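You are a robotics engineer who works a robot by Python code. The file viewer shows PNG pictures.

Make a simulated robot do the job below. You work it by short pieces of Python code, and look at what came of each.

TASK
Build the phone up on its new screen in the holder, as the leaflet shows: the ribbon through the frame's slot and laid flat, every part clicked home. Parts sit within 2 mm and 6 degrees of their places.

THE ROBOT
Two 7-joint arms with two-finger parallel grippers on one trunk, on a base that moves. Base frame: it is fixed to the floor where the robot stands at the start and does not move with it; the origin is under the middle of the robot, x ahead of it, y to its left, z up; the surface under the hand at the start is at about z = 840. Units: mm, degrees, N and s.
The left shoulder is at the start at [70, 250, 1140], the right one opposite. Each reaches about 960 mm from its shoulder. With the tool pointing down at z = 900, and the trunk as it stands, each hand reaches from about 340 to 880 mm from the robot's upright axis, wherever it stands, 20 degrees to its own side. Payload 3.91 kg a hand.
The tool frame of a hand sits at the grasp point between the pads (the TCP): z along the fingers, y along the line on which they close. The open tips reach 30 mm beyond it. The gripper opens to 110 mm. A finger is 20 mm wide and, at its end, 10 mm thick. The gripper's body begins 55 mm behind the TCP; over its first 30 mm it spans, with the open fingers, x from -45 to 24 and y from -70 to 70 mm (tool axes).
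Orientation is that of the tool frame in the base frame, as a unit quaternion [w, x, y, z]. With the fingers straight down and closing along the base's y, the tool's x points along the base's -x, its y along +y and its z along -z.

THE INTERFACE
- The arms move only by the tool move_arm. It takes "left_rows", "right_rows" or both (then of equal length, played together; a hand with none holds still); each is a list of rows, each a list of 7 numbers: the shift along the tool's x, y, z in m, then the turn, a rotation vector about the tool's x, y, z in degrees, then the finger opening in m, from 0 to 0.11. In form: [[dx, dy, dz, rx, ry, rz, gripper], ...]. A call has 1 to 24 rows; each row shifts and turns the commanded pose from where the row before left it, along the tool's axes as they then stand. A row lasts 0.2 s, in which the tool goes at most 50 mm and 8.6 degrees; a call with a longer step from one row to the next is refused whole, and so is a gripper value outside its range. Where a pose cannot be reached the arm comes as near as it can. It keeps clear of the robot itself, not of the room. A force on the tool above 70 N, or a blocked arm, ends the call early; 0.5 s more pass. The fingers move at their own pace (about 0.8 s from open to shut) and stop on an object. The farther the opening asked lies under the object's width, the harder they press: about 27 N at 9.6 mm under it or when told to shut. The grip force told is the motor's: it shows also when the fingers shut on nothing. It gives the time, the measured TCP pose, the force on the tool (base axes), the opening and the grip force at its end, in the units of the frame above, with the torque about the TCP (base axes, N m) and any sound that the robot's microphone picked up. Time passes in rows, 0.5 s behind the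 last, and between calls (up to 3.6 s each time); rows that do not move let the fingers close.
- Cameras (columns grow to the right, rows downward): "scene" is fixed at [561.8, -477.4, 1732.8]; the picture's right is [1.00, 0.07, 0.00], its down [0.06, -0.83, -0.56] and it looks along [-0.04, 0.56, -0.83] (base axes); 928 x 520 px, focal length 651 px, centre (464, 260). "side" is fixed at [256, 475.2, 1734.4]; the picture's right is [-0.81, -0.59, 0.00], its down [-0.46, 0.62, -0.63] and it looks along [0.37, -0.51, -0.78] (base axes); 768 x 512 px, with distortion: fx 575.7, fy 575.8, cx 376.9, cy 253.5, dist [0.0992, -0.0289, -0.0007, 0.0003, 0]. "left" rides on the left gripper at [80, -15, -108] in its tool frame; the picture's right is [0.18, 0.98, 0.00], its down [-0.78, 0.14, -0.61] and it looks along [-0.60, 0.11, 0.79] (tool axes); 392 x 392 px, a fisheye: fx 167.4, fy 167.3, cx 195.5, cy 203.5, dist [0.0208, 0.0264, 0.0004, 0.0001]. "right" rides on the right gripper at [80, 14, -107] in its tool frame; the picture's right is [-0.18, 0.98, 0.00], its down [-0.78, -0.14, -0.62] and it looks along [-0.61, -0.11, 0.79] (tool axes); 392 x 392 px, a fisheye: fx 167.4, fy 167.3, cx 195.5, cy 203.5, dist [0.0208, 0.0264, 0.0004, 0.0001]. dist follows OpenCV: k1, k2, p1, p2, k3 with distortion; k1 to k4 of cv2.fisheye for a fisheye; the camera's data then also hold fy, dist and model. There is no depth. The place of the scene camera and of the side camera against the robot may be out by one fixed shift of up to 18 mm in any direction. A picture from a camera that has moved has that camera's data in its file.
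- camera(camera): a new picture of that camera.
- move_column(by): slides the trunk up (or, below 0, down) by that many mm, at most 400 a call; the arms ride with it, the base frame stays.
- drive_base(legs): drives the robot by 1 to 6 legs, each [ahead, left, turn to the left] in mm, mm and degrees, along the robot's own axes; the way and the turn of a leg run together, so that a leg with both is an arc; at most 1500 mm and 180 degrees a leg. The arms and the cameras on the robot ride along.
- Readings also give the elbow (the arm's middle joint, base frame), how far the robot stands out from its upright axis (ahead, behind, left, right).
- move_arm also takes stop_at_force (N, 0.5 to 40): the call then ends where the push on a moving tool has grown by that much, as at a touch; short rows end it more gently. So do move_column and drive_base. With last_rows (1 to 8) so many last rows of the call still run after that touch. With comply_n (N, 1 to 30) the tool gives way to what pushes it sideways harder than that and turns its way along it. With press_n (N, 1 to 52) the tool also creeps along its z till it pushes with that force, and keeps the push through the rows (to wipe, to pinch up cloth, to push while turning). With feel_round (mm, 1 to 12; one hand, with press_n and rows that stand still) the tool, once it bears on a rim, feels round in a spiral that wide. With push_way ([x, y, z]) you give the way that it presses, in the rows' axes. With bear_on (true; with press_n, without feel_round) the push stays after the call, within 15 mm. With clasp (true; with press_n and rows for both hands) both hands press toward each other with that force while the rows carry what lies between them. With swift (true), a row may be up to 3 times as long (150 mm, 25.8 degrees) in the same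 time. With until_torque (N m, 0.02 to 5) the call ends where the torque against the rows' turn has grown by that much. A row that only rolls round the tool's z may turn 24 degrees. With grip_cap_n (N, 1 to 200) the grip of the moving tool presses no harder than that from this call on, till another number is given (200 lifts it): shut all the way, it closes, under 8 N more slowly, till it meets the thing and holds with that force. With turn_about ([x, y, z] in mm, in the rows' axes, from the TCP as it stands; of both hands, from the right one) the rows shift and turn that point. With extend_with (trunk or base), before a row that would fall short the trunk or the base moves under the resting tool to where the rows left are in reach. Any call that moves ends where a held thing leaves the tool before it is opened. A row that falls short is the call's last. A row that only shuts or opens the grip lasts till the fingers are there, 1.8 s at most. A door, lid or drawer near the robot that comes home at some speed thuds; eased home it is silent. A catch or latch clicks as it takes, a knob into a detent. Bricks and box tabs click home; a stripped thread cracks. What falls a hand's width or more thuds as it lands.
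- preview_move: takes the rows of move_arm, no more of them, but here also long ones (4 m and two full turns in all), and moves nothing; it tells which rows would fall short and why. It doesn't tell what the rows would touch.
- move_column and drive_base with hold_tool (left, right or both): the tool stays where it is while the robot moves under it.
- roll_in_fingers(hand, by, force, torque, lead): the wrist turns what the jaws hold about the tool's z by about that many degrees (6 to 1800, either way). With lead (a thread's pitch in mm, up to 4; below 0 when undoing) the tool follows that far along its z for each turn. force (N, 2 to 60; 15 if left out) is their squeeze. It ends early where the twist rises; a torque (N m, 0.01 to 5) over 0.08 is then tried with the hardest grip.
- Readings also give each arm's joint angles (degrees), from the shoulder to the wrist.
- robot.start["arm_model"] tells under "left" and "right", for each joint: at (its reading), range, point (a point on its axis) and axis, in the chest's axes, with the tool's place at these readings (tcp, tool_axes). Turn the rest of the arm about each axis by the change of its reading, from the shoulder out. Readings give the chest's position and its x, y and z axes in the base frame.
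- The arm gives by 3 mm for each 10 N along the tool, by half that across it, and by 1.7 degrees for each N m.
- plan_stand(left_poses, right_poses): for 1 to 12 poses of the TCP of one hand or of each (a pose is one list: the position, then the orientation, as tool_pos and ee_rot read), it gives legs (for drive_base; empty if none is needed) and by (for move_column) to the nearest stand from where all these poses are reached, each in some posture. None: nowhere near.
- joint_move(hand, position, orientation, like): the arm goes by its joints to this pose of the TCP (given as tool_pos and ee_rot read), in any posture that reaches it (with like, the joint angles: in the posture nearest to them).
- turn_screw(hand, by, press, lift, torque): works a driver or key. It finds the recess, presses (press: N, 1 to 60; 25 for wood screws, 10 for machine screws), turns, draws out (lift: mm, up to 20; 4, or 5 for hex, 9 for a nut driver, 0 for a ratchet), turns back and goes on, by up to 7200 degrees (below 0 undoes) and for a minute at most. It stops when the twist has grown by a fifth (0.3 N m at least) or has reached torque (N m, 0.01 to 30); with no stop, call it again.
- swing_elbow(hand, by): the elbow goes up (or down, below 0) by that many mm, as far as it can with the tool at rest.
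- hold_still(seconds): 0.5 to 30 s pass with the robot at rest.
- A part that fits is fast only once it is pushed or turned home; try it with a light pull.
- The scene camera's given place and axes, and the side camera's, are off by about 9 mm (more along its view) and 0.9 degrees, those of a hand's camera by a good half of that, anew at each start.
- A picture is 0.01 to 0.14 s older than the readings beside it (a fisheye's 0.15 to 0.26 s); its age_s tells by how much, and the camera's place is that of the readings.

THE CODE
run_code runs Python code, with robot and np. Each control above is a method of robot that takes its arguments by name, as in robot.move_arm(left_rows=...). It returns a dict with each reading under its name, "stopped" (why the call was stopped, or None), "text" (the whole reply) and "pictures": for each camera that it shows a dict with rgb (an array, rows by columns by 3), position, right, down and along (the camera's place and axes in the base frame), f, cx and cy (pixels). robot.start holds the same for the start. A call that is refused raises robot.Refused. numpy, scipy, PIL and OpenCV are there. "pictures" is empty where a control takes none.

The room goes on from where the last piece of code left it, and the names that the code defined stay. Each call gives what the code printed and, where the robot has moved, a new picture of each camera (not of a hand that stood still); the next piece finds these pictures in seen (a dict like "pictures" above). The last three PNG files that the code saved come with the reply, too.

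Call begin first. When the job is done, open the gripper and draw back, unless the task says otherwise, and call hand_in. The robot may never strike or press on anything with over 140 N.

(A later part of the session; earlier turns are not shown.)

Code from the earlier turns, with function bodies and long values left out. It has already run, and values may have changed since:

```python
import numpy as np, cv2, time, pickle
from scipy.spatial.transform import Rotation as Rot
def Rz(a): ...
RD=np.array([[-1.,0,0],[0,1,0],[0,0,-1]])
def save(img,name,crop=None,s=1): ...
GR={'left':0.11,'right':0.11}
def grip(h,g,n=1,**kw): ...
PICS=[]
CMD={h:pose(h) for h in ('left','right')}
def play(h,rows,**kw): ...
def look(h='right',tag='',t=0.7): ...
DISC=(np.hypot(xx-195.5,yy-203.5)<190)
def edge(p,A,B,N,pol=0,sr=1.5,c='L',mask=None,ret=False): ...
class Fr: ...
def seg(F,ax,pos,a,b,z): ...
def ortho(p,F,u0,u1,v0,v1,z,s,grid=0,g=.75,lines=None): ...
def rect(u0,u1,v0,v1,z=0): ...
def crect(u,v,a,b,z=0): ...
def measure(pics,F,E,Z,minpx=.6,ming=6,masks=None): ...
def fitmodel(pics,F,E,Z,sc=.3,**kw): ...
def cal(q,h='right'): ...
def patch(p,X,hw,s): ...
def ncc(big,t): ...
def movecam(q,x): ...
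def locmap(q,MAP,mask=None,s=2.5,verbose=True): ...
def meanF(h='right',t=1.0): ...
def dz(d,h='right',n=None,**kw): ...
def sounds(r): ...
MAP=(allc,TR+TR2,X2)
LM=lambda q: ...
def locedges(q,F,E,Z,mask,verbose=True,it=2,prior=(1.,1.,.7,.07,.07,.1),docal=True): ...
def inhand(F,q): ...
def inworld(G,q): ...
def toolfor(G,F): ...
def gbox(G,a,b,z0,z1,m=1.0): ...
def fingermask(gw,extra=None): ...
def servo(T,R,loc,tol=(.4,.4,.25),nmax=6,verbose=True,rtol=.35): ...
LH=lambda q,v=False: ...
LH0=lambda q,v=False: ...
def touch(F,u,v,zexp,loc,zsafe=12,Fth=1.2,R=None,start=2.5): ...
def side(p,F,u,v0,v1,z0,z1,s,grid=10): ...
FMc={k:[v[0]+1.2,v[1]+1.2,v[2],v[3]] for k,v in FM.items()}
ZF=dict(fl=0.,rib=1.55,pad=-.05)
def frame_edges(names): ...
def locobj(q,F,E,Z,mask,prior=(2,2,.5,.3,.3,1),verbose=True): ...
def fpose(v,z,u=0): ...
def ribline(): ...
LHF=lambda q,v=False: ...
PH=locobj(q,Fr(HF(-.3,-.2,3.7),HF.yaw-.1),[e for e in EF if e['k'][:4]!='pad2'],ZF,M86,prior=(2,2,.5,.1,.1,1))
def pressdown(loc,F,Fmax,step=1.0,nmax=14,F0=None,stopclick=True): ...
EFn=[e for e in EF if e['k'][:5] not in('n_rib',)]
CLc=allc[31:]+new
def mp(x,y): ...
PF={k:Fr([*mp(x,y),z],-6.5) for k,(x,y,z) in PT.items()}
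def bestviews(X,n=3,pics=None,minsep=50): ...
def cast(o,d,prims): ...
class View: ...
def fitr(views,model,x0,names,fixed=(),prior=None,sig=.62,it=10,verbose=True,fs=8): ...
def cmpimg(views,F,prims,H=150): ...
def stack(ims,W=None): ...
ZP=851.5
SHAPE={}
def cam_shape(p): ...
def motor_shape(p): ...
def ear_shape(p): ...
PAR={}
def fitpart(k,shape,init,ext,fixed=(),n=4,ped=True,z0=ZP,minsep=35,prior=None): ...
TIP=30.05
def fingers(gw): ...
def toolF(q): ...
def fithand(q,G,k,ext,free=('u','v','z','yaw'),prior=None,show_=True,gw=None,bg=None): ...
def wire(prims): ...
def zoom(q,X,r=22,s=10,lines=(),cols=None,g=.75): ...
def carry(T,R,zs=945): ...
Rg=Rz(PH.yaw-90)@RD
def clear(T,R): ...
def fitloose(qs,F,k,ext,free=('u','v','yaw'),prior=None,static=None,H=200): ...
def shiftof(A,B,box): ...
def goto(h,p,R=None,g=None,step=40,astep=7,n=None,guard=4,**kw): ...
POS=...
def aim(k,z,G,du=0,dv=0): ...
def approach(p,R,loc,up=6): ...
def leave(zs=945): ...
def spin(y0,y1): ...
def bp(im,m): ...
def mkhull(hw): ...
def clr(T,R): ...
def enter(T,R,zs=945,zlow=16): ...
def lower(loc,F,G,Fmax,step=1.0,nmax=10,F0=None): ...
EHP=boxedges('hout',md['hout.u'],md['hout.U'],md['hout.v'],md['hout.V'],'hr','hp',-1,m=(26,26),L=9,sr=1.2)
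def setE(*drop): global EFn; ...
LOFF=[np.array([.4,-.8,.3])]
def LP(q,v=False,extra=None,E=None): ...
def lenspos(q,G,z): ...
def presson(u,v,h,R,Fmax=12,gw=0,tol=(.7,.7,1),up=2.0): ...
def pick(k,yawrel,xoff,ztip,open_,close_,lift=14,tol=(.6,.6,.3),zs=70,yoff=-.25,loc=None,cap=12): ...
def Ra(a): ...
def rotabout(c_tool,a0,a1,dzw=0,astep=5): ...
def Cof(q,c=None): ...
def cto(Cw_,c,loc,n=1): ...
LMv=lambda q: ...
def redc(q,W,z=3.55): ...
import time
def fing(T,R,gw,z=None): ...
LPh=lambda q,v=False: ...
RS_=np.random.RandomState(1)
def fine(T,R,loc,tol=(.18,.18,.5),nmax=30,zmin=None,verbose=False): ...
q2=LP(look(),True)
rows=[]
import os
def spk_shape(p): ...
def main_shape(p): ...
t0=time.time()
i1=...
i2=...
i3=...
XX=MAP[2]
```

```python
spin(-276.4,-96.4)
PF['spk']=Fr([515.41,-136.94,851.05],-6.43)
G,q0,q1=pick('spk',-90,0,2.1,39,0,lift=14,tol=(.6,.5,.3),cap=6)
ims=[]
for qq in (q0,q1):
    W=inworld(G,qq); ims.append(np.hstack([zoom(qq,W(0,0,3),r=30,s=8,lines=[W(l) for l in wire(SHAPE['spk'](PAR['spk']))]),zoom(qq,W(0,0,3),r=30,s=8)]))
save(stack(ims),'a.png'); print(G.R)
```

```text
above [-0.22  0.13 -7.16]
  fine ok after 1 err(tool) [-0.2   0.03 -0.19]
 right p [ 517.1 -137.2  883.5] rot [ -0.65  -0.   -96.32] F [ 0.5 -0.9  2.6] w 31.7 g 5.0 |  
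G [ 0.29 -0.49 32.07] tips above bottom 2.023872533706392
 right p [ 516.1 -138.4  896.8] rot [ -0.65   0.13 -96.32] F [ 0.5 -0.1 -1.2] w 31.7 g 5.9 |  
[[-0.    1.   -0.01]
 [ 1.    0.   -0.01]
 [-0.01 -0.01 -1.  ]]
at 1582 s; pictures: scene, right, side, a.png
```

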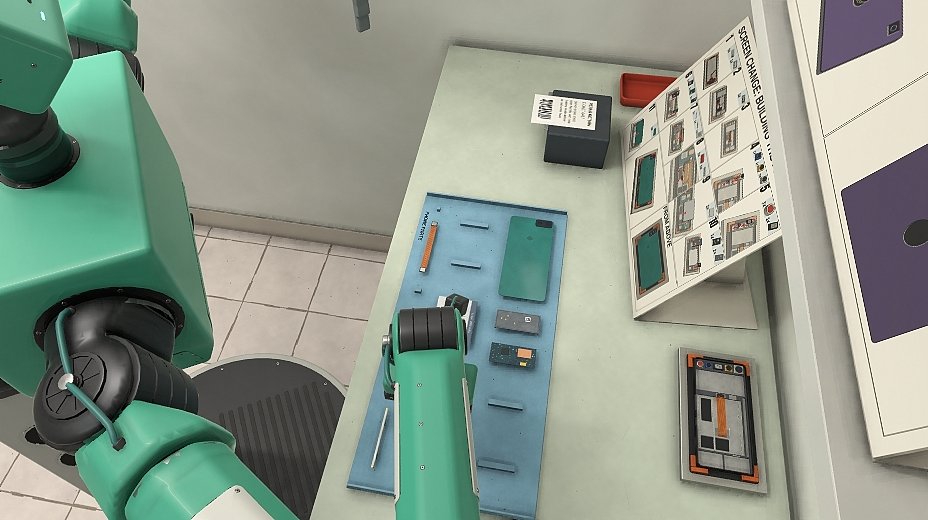

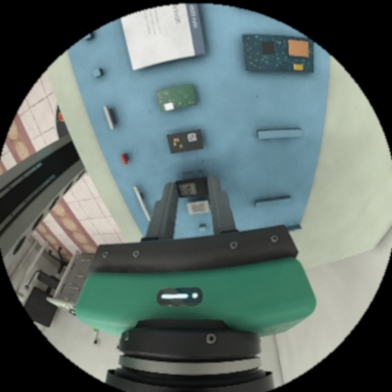

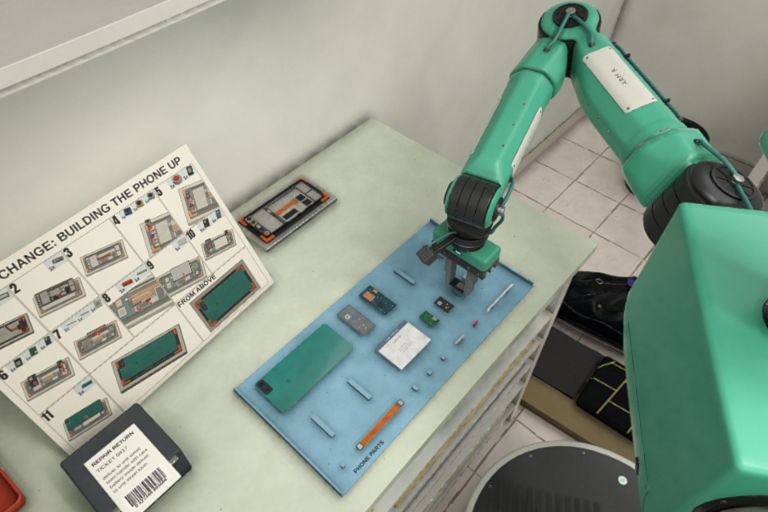

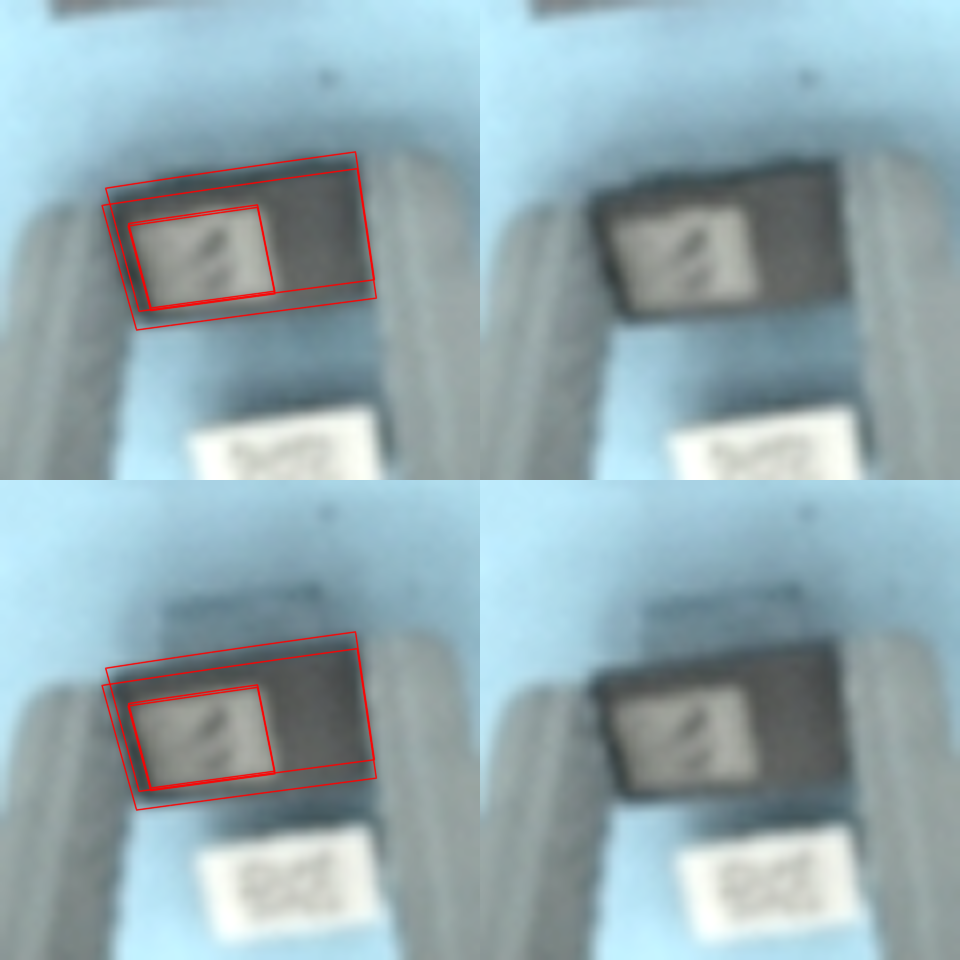

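```python
G0=Fr([G.o[0],-.3,G.o[2]],R=Rg.T@PH.R)
for qq in (q0,q1):
    G1,im=fithand(qq,G0,'spk',(32,20,0,4.8),free=('u','v','yaw'),gw=31.6); print(G1)
G=Fr(G1.o,R=G0.R)
LPh=lambda q,v=False:LP(q,v,extra=[gbox(G,31.6,19.4,0,4.8)])
T,R=aim('spk',4.9,G); print(PH.inv(T),clr(T,R))
enter(T+[0,0,10],R,zlow=16)
q=LPh(look(),True); G2,im2=fithand(q,G,'spk',(32,20,0,4.8),free=('u','v','yaw'),gw=31.6); print(G2); save(np.hstack([im,im2]),'a.png')
```

```text
fit rms 5.6 {'u': 0.25, 'v': -0.16, 'yaw': -1.66}
Fr([ 0.13 -0.05 32.07] yaw 91.66)
 fit rms 5.6 {'u': 0.26, 'v': -0.24, 'yaw': -1.76}
Fr([ 0.06 -0.04 32.07] yaw 91.76)
[-17.85 -68.97  36.97] (np.float64(109.74433266898264), np.float64(53.78980967665139))
 LP [-20.08 -70.49  45.79] (33, 19) res 0.175 off [ 0.57 -0.41 -0.23]
 fit rms 8.1 {'u': 0.2, 'v': 0.49, 'yaw': -1.9}
Fr([ 0.55  0.16 32.07] yaw 91.90)
at 1590 s; pictures: scene, right, side, a.png
```

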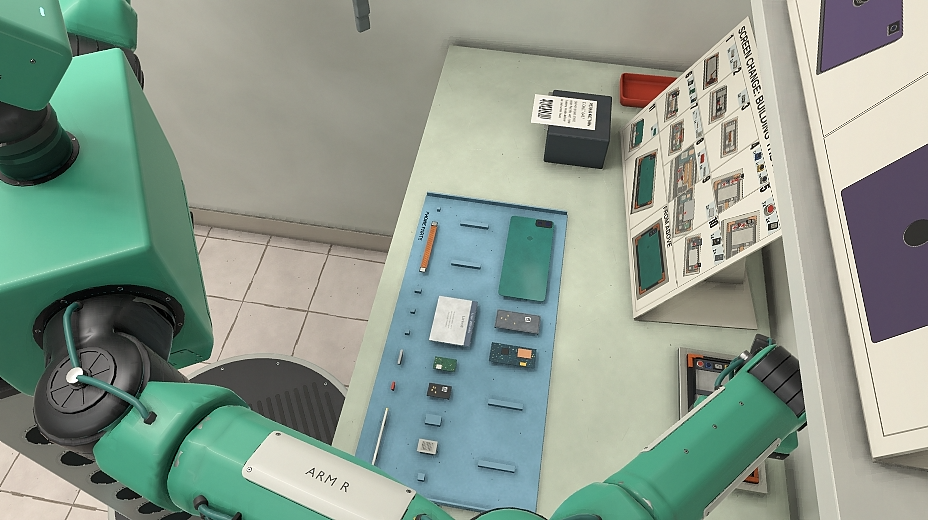

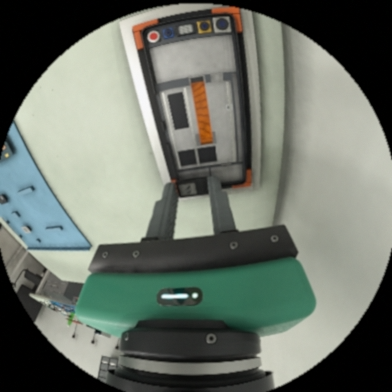

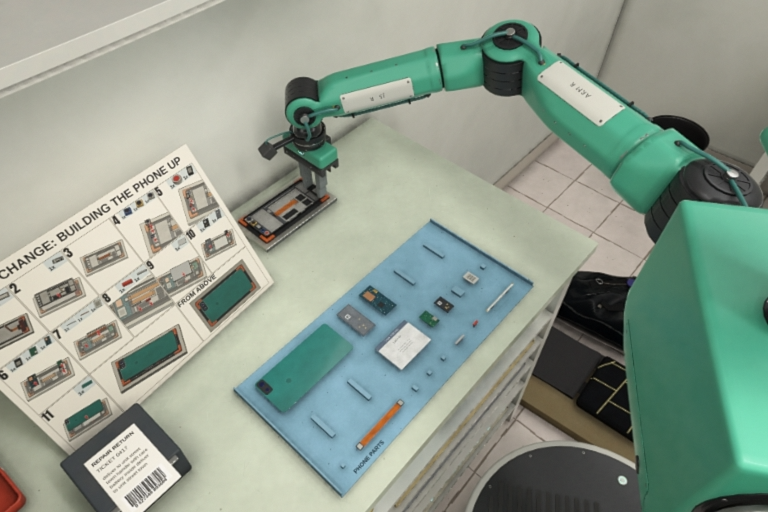

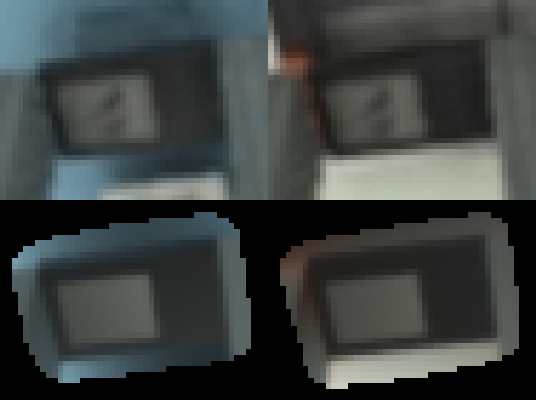

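```python
ims=[]
pp=PAR['spk']
for qq in (q0,q1,q):
    W=inworld(G0,qq); H=pp['H']+.3
    ims.append(ortho(qq,W,-19,19,-14,14,H,11,grid=5,lines=[crect(0,0,pp['a'],pp['b']),crect(pp['cu'],pp['cv'],pp['ca'],pp['cb'])]))
    out=[]
    for ax,pos,a,b,z,pol in [('v',-6.5,-12,-6,H,1),('v',-6.5,-4,2,H,1),('v',6.5,-12,-6,H,-1),('v',6.5,-4,2,H,-1),('u',3.1,-5.5,-1,H,-1),('u',3.1,1,5.5,H,-1),('u',-13.1,-5.5,-1,H,1),('u',-13.1,1,5.5,H,1),('v',-9.65,-13,-5,pp['H'],-1),('v',-9.65,4,12,pp['H'],-1),('v',9.65,-13,-5,0,1),('v',9.65,4,12,0,1)]:
        m=edge(qq,*seg(W,ax,pos,a,b,z),pol,1.5,'L',DISC); out.append(np.nan if m is None else round(float(m[0]),2))
    print(out)
save(np.hstack(ims),'a.png')
```

```text
[0.03, -0.45, -0.12, 0.18, 0.13, 0.17, 0.27, 0.14, -0.14, -0.95, 0.13, -0.19]
[0.17, -0.38, -0.1, 0.06, 0.12, 0.15, 0.33, 0.31, -0.03, -0.23, -0.5, -0.52]
[0.48, 0.16, 0.0, 0.08, 0.29, 0.17, 0.35, 0.25, 0.24, -0.02, -0.47, -0.39]
at 1590 s; pictures: a.png
```

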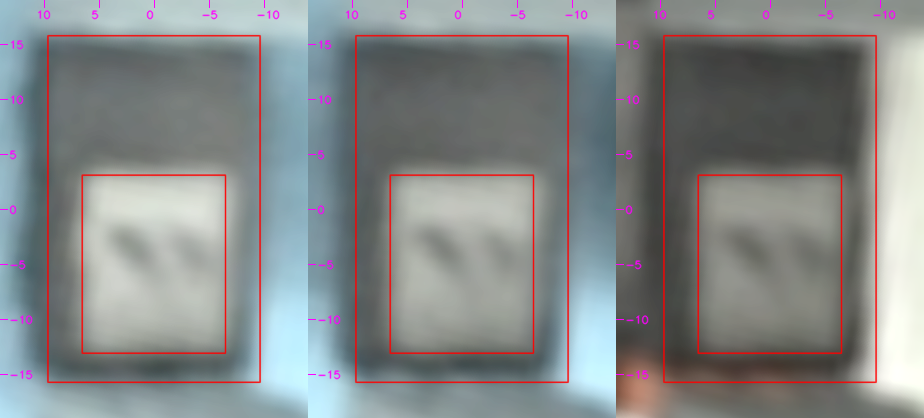

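```python
G=Fr([.25,-.15,32.07],R=Rg.T@PH.R)
T,R=aim('spk',5.0,G)
approach(T+[0,0,1.5],R,LPh,up=4)
q=LPh(look(t=1.2),True)
def resids(q):
    d={}
    for o,r in zip(q['O'],q['resid']): d.setdefault(o['k'],[]).append(round(float(r/o['w']),2))
    for k,v in d.items(): print('  ',k,v)
resids(q)
L=[rect(*FMc[k]) for k in FMc]
save(np.vstack([ortho(q,PH,-48,48,-92,92,z,5.5,grid=10,lines=L) for z in (1.8,)]),'a.png')
```

```text
approach [-0.26  0.29 -4.42]
 LP [-18.48 -69.55  37.77] (34, 21) res 0.169 off [-0.34 -0.41  1.  ]
   main.u [0.23, 0.33]
   main.U [0.49, 0.52]
   main.v [-0.13, -0.05, 0.23, 0.02]
   main.V [-0.24, -0.2, -0.18, -0.19, -0.15]
   n_flex.u [0.12]
   n_flex.U [0.29]
   bay.u [0.09, 0.11, -0.05]
   bay.U [0.21, 0.38, 0.5, 0.56, 0.5, -0.06]
   bay.v [0.1, 0.13, 0.02, 0.03, 0.41]
   bay.V [0.22, 0.24, 0.04, -0.55]
   sub.U [0.15]
   sub.v [0.25]
   sub.V [-0.42, -0.14]
   pad1.u [0.17, 0.14]
   pad1.U [0.12, 0.25]
   pad1.v [0.14]
   pad1.V [0.04]
   pad2.u [0.3]
   pad2.U [0.01]
   pad2.v [0.19]
   pad2.V [-0.07]
   pad3.u [0.01]
   pad3.U [-0.24]
   pad3.v [0.24]
   pad3.V [0.02]
   hout.u [-0.13, -0.2, -0.11, -0.18, -0.25, -0.22, -0.26, -0.28, -0.25, -0.26, -0.27, -0.32, -0.34, -0.36]
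   hout.U [-0.12, 0.01, -0.04, 0.04, 0.02, -0.01, -0.0, -0.02, -0.05, -0.06, -0.05, -0.04, -0.07, -0.08]
at 1596 s; pictures: scene, right, side, a.png
```

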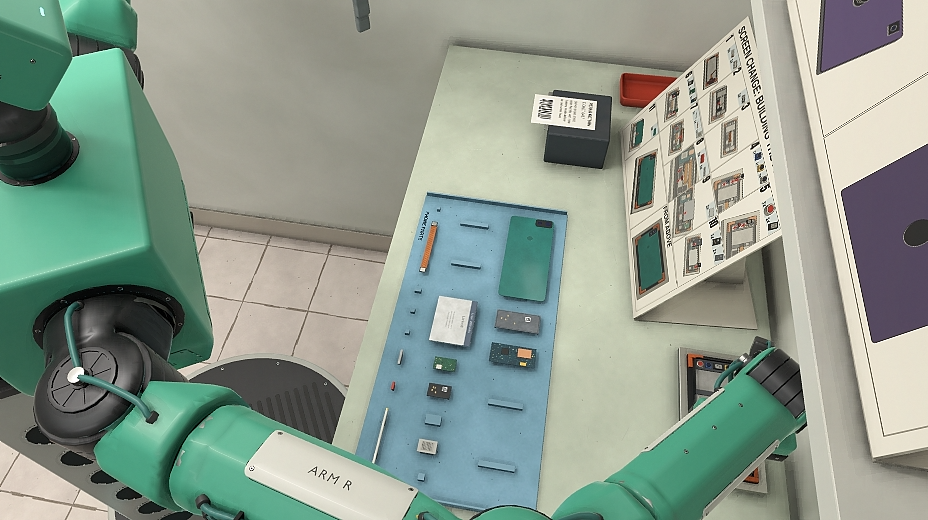

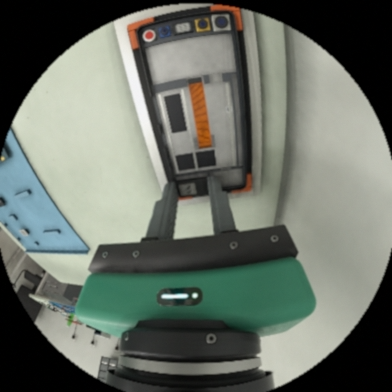

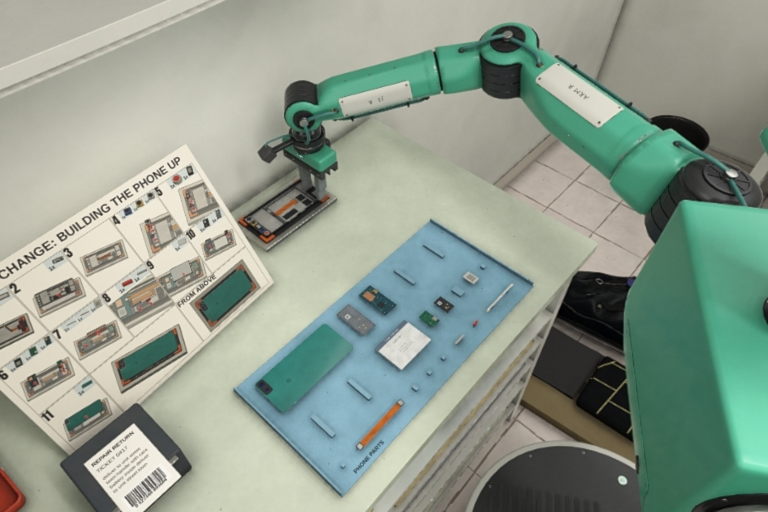

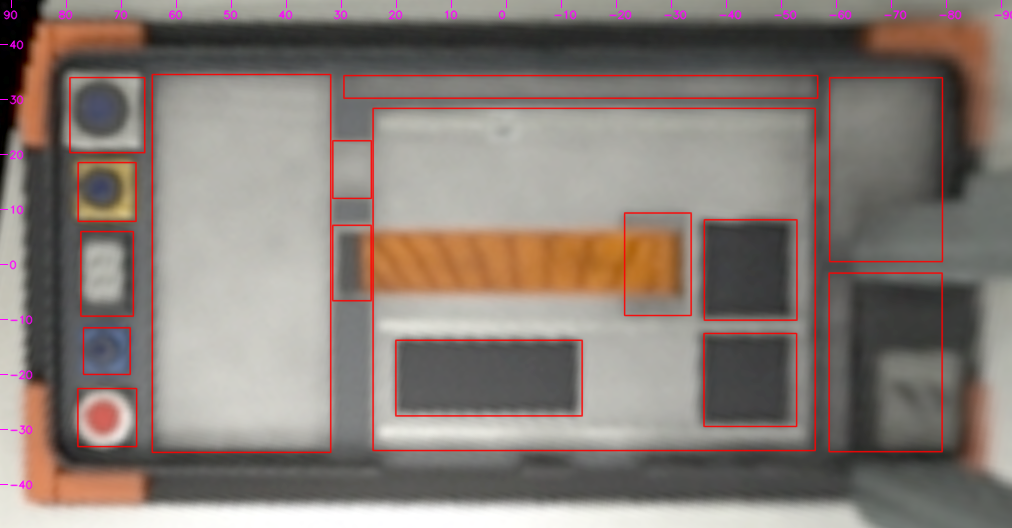

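```python
print([(e['k'],e['ax'],round(e['pos'],2),e['zin'],e['zout']) for e in EHP if e['a']<-70 or e['ax']=='v'][:8]); print(ZF)
def rerim(qs,extra=None):
    D=[]
    for qq in qs:
        E=[e for e in EFn if e['k'][:4]!='hout']; r=LP(qq,True,extra=extra,E=E)
        O=measure([r],PH,EHP,ZF,masks=[fingermask(qq['gw'],extra)])
        for k in sorted({o['k'] for o in O}):
            oo=[o for o in O if o['k']==k]; t=np.array([o['t'] for o in oo]); d=np.array([o['meas']-o['pos'] for o in oo]); c=np.polyfit(t,d,1) if len(oo)>2 else [0,d.mean()]; print('   ',k,len(oo),'off %.2f slope %.2f deg'%(c[1],np.degrees(c[0])))
            D.append((k,c))
    return D
D=rerim([q,PICS[-2],q2],extra=[gbox(G,31.6,19.4,0,4.8)])
```

```text
[('hout.v', 'v', np.float64(-89.95), 'hr', 'hp'), ('hout.v', 'v', np.float64(-89.95), 'hr', 'hp'), ('hout.v', 'v', np.float64(-89.95), 'hr', 'hp'), ('hout.v', 'v', np.float64(-89.95), 'hr', 'hp'), ('hout.V', 'v', np.float64(89.38), 'hr', 'hp'), ('hout.V', 'v', np.float64(89.38), 'hr', 'hp'), ('hout.V', 'v', np.float64(89.38), 'hr', 'hp'), ('hout.V', 'v', np.float64(89.38), 'hr', 'hp')]
{'fl': 0.0, 'rib': 1.55, 'pad': -0.05, 'hr': -2.4, 'hp': -3.0, 'ot': 1.6, 'wt': 5.3}
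 LP [-18.21 -69.51  38.05] (17, 20) res 0.120 off [-1.47 -4.01 -2.59]
    hout.U 14 off -0.32 slope -0.14 deg
    hout.u 14 off -0.56 slope -0.19 deg
 LP [-17.4  -69.4   43.14] (18, 27) res 0.136 off [ 0.57 -0.61  0.24]
    hout.U 14 off -0.25 slope -0.08 deg
    hout.u 14 off -0.60 slope -0.19 deg
   LP weak (26, 3)
 LP [-10.4   78.16  40.51] (26, 3) res 0.094 off [ 1.12 -3.07 -3.  ]
    hout.U 14 off -0.30 slope -0.14 deg
    hout.u 14 off -0.50 slope -0.13 deg
at 1596 s; pictures: none, as the robot has not moved
```

```python
def updrim(dU,du_,sl):
    global PH
    for e in EHP:
        t=(e['a']+e['b'])/2
        if e['ax']=='u': e['pos']=e['pos']+(dU if e['k']=='hout.U' else du_)+np.radians(sl)*t
    m=(dU+du_)/2; PH=Fr(PH(-m,0,0),PH.yaw+sl); LOFF[0]=LOFF[0]+PH.R@[-m,0,0]
# u(t)=off+slope*t ; a rim leaning to -u with +v means the phone is turned clockwise against it
updrim(-.29,-.55,-.15); print(PH)
Rg=Rz(PH.yaw-90)@RD; Rb=Rz(PH.yaw+90)@RD
setE('n_rib','cam_b','cam_y','cam_s','motor','ear','spk')
q=LPh(look(),True); resids(q); print(np.degrees(Rot.from_matrix(q['TR']@q['tR'].T).as_rotvec()))
```

```text
Fr([ 920.49 -106.4   855.51] yaw -6.55)
 LP [-18.22 -69.6   37.93] (43, 22) res 0.082 off [ 0.22 -0.39  1.31]
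   main.u [-0.1, -0.02]
   main.U [0.21, 0.21]
   main.v [-0.14, -0.05, 0.29, 0.07]
   main.V [-0.19, -0.14, -0.13, -0.16, -0.13]
   n_flex.u [-0.18]
   n_flex.U [0.04]
   bay.u [-0.26, -0.07, -0.21]
   bay.U [0.08, 0.26, 0.34, 0.36, 0.3, -0.31]
   bay.v [-0.04, 0.04, 0.04, 0.11, 0.5]
   bay.V [0.2, 0.26, 0.07, -0.3]
   sub.U [0.1]
   sub.v [0.42]
   sub.V [-0.17, 0.01]
   pad1.u [-0.03, -0.08]
   pad1.U [-0.06, 0.05]
   pad1.v [0.08]
   pad1.V [0.01]
   pad2.u [0.22]
   pad2.U [-0.07]
   pad2.v [0.18]
   pad2.V [-0.06]
   pad3.u [-0.12]
   pad3.U [-0.34]
   pad3.v [0.1]
   pad3.V [-0.09]
   hout.u [0.06, 0.03, 0.11, 0.03, -0.01, 0.01, -0.01, -0.02, 0.03, 0.01, -0.02, -0.06, -0.05, -0.07]
   hout.U [-0.17, -0.0, -0.09, 0.0, 0.03, 0.02, 0.0, 0.02, -0.01, 0.01, 0.02, 0.0, 0.02, 0.03]
[-0.01 -0.   -0.11]
at 1596 s; pictures: scene, side
```

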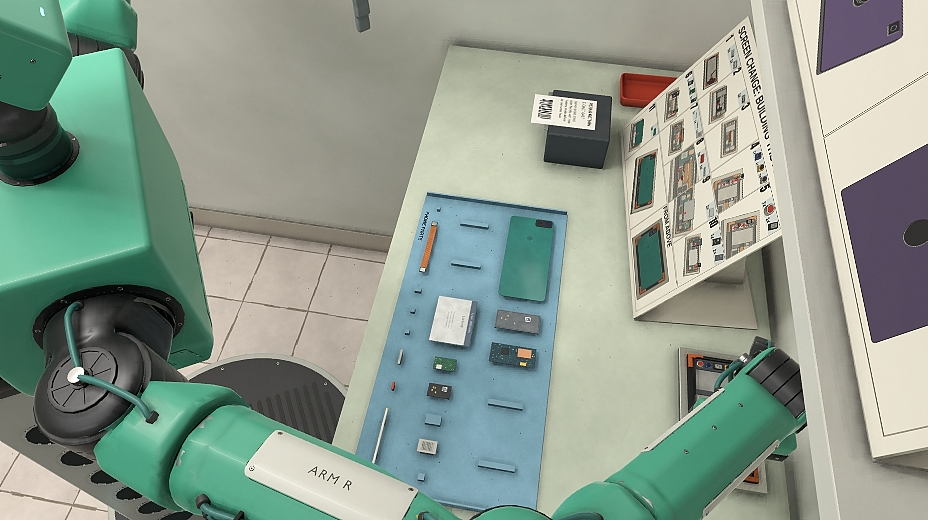

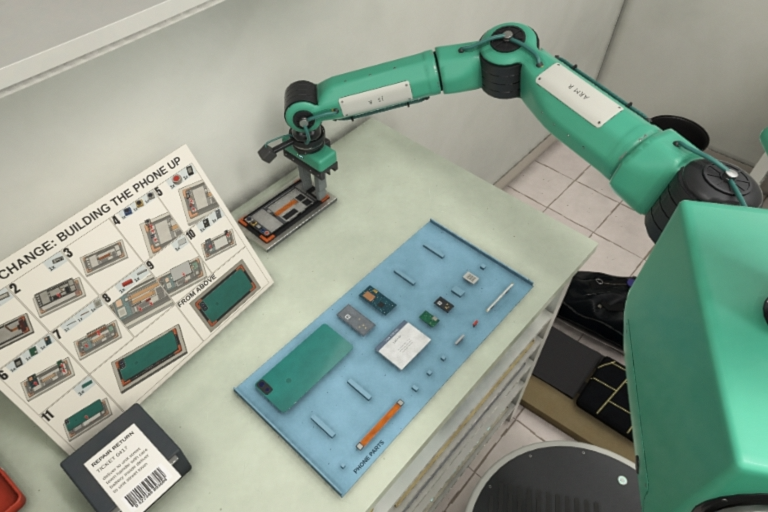

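```python
def wallz(T,R,loc,Fth=.9,nmax=7):
    q=loc(look()); goto('right',CMD['right'][0]+(T-q['Tp'])*[1,1,0]); F0=meanF(t=1.2)
    q,d=pressdown(loc,PH,Fth,step=.8,nmax=nmax,F0=F0); z=PH.inv(q['Tp'])[2]-TIP; dz(2.2); return z,F0
T,R=aim('spk',5.0,G)
zw,F0=wallz(T,R,LPh); print(zw)
T,R=aim('spk',zw+.65-(G.o[2]-TIP),G)
q,ok=fine(T,R,LPh,tol=(.2,.2,.55),nmax=45)
W=inworld(G,q); print(ok,'part',PH.inv(W.o),W.yaw-PH.yaw,'F',meanF(t=1)-F0,q['nuv'],q['nres'])
L=[PH(rect(*FMc[k],1.8)) for k in ('spk',)]+[W(l) for l in wire(SHAPE['spk'](PAR['spk']))]
save(np.hstack([zoom(q,W(0,0,3.5),r=30,s=8,lines=L), zoom(q,W(0,0,3.5),r=30,s=8)]),'a.png')
```

```text
tip [-16.34 -68.8    6.62] F [ 0.    0.09 -0.25] T [0.0, 0.03, 0.01] []
  tip [-17.11 -68.64   6.38] F [0.98 0.13 1.71] T [0.02, 0.02, -0.01] []
6.382199660459332
  fine ok after 7 err(tool) [0.2  0.1  0.38]
True part [-18.06 -69.35   5.39] 0.3026793070705214 F [ 0.01  0.28 -0.29] (46, 22) (80, 0.10836157769146526)
at 1618 s; pictures: scene, side, a.png
```

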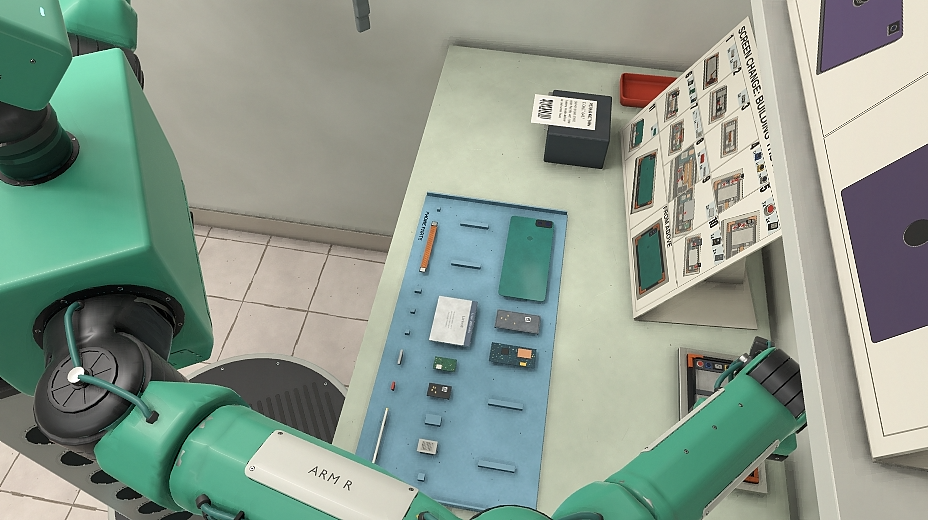

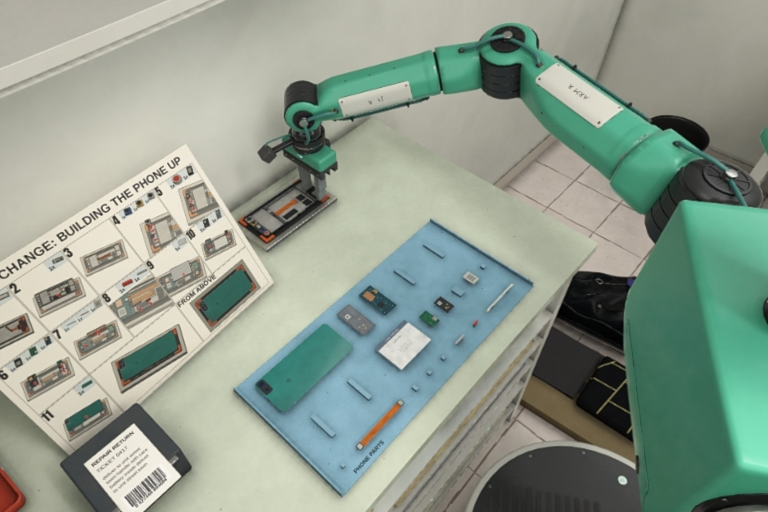

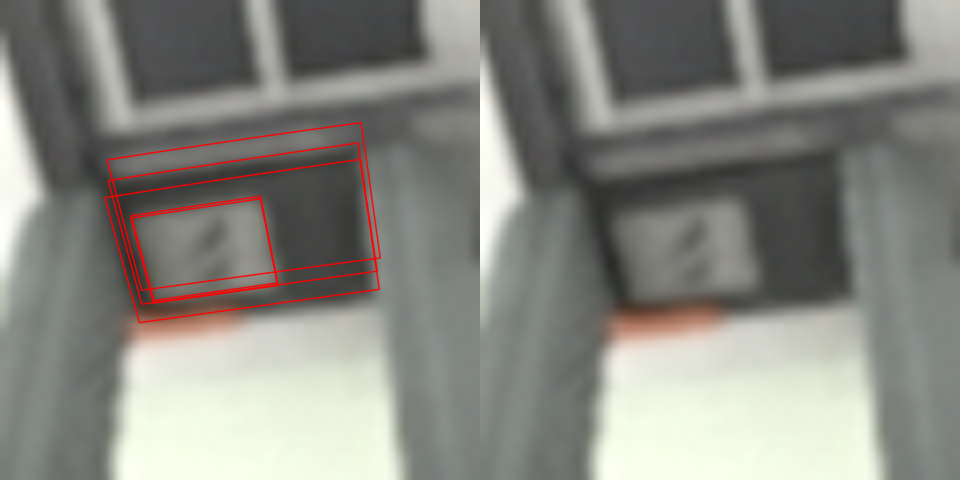

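```python
def finep(Ft,G,loc,tol=(.18,.18,.55),nmax=45,ytol=.45):
    """Ft: target frame of the part; tol in the phone's u,v,z"""
    offs=[]; tol=np.array(tol,float); log=[]
    for i in range(nmax):
        q=loc(look(t=1.3)); W=inworld(G,q); e=Ft.o-W.o; et=Ft.R.T@e; ey=(Ft.yaw-W.yaw+180)%360-180; log.append(np.round(np.r_[et,ey],2))
        if (np.abs(et)<tol).all() and abs(ey)<ytol:
            play('right',[[0,0,0,0,0,0,GR['right']]]); q=loc(look(t=1.0)); W=inworld(G,q); et=Ft.R.T@(Ft.o-W.o)
            if (np.abs(et)<tol*1.15).all(): print('  finep ok after',i,'err',et,'yaw %.2f'%ey); return q,True
        p,Rc=CMD['right']; offs.append(p+e); o=np.array(offs[-8:]); m=np.median(o,0) if len(o)>2 else o.mean(0)
        d=RS_.uniform(-1,1,3)*[.3,.3,.2]*(i>0)
        goto('right',m+d,Rz(ey*.6*(abs(ey)>ytol*.6))@Rc)
    q=loc(look(t=1.6)); print('  finep FAILED',log[-8:]); return q,False
def tgt(k,z,du=0,dv=0): return Fr(PH(POS[k][0]+du,POS[k][1]+dv,z),PH.yaw)
q,ok=finep(tgt('spk',5.0),G,LPh)
if ok:
    r=grip('right',36,n=2); print(sounds(r)); q1=LP(look(),True)
    dz(6,n=2); goto('right',CMD['right'][0]+PH.R@[0,-18,0],g=45,step=8); q2=LP(look(),True)
    Wk=tgt('spk',0); L=[Wk(l) for l in wire(SHAPE['spk'](PAR['spk']))]
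    save(stack([np.hstack([zoom(q,Wk(0,0,3.5),r=30,s=8,lines=L), zoom(q,Wk(0,0,3.5),r=30,s=8)]) for q in (q1,q2)]),'a.png')
```

```text
finep ok after 6 err [ 0.18  0.09 -0.33] yaw 0.23
[]
 LP [-17.86 -68.8   37.38] (47, 27) res 0.090 off [ 1.16 -0.92  0.31]
 LP [-18.14 -86.65  42.79] (48, 21) res 0.079 off [ 0.8  -0.68  0.58]
at 1634 s; pictures: scene, right, side, a.png
```

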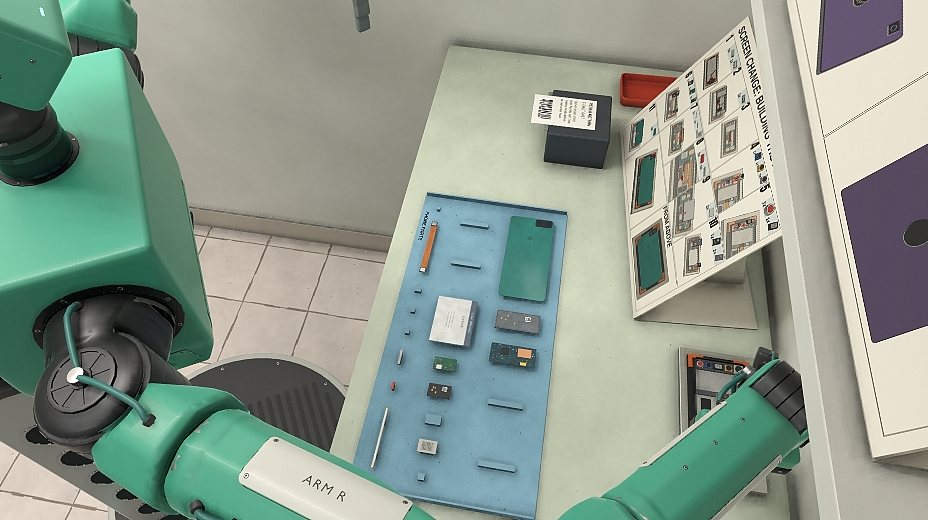

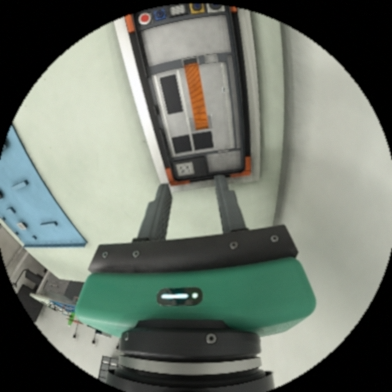

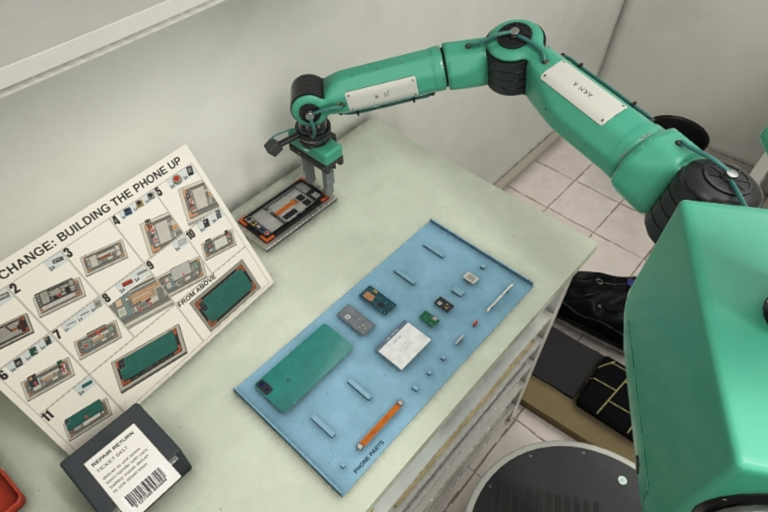

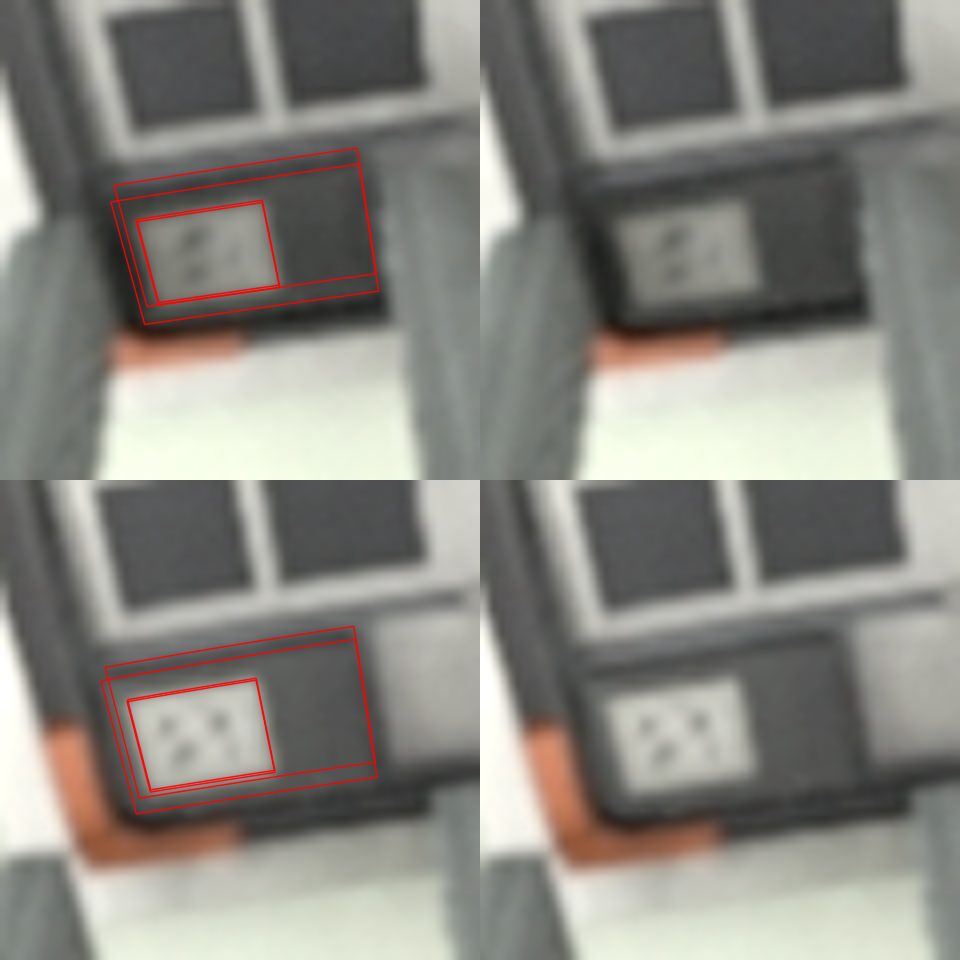

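```python
q=presson(-19,-67.3,5.5,Rg,Fmax=9)
goto('right',CMD['right'][0]+PH.R@[10,-22,3],step=10); q2=LP(look(),True)
save(np.hstack([zoom(q2,Wk(0,0,3.5),r=30,s=8,lines=L), zoom(q2,Wk(0,0,3.5),r=30,s=8)]),'a.png')
```

```text
tip [-19.2  -67.19   6.88] F [ 0.16 -0.27  0.04] T [0.01, -0.03, 0.0] []
  tip [-19.02 -67.87   5.77] F [0.   0.11 0.05] T [-0.01, 0.01, -0.04] []
  tip [-19.12 -67.27   5.35] F [ 0.18 -0.37  0.51] T [-0.03, -0.01, 0.0] ['heard: snap']
 LP [ -9.5  -89.06  45.54] (52, 26) res 0.091 off [ 0.3  -1.32  1.71]
at 1652 s; pictures: scene, right, side, a.png
```

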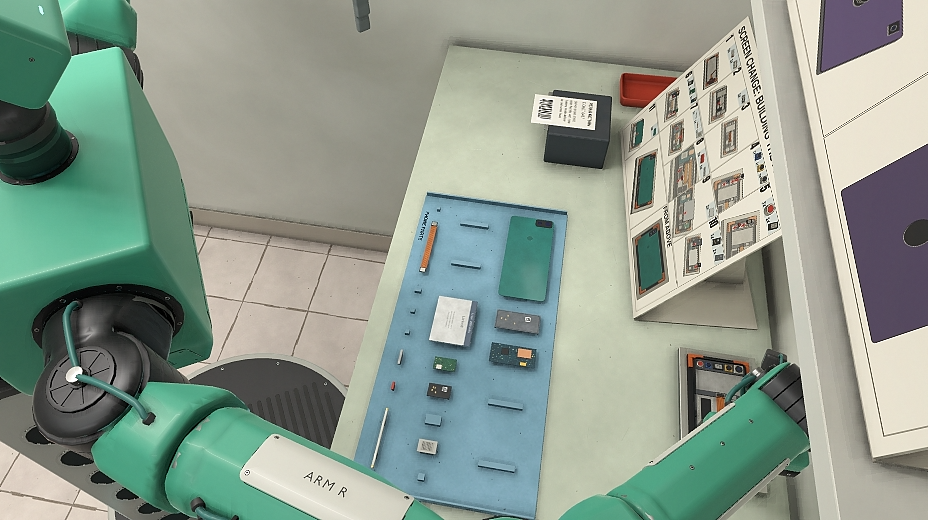

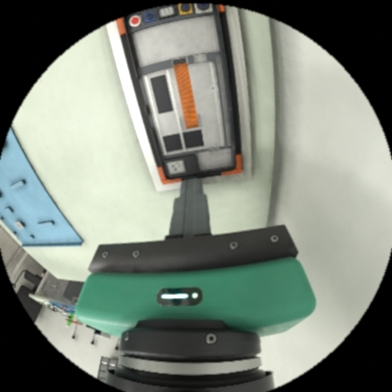

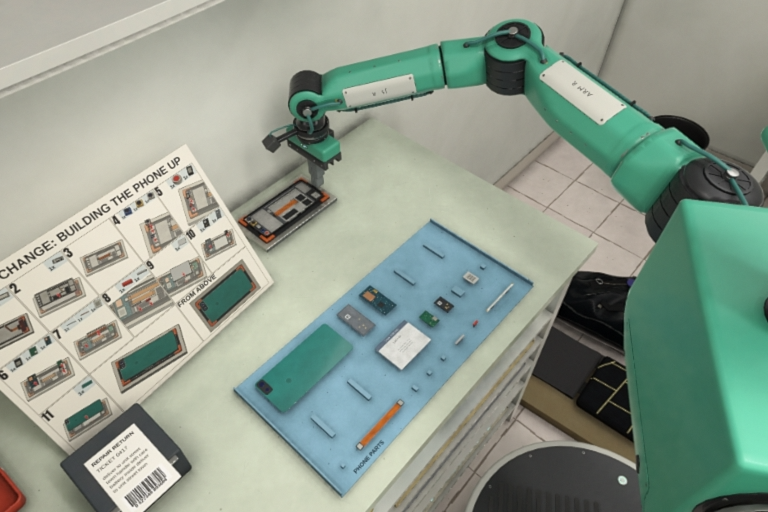

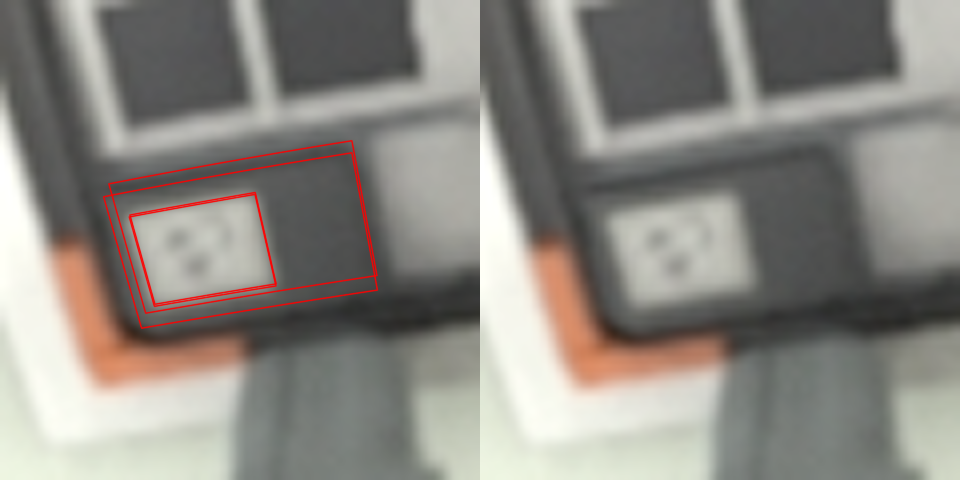

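```python
leave()
PF['sub']=Fr([525.03,-51.32,851.05],-6.52); PAR['sub'].update(H=.9,ch=1.35,a=32.5,b=19.55)
G,q0,q1=pick('sub',-90,0,-.8,40,0,lift=14,tol=(.6,.4,.3),cap=5)
ims=[]
for qq in (q0,q1):
    W=inworld(G,qq); ims.append(np.hstack([zoom(qq,W(0,0,1),r=30,s=8,lines=[W(l) for l in wire(SHAPE['sub'](PAR['sub']))]),zoom(qq,W(0,0,1),r=30,s=8)]))
save(stack(ims),'a.png'); print(G.R)
```

```text
above [-0.21 -0.43 -7.74]
  fine ok after 7 err(tool) [ 0.05  0.28 -0.1 ]
 right p [525.7 -51.5 878.2] rot [ -0.26   0.13 -96.81] F [ 0.2 -0.1 -0.6] w 32.7 g 4.7 |  
G [-0.04  0.22 28.9 ] tips above bottom -1.1516357267756732
 right p [525.7 -51.5 894.9] rot [ -0.26   0.13 -96.81] F [ 0.8 -0.1  0.4] w 32.7 g 4.8 |  
[[ 0.  1. -0.]
 [ 1. -0. -0.]
 [-0. -0. -1.]]
at 1679 s; pictures: scene, right, side, a.png
```

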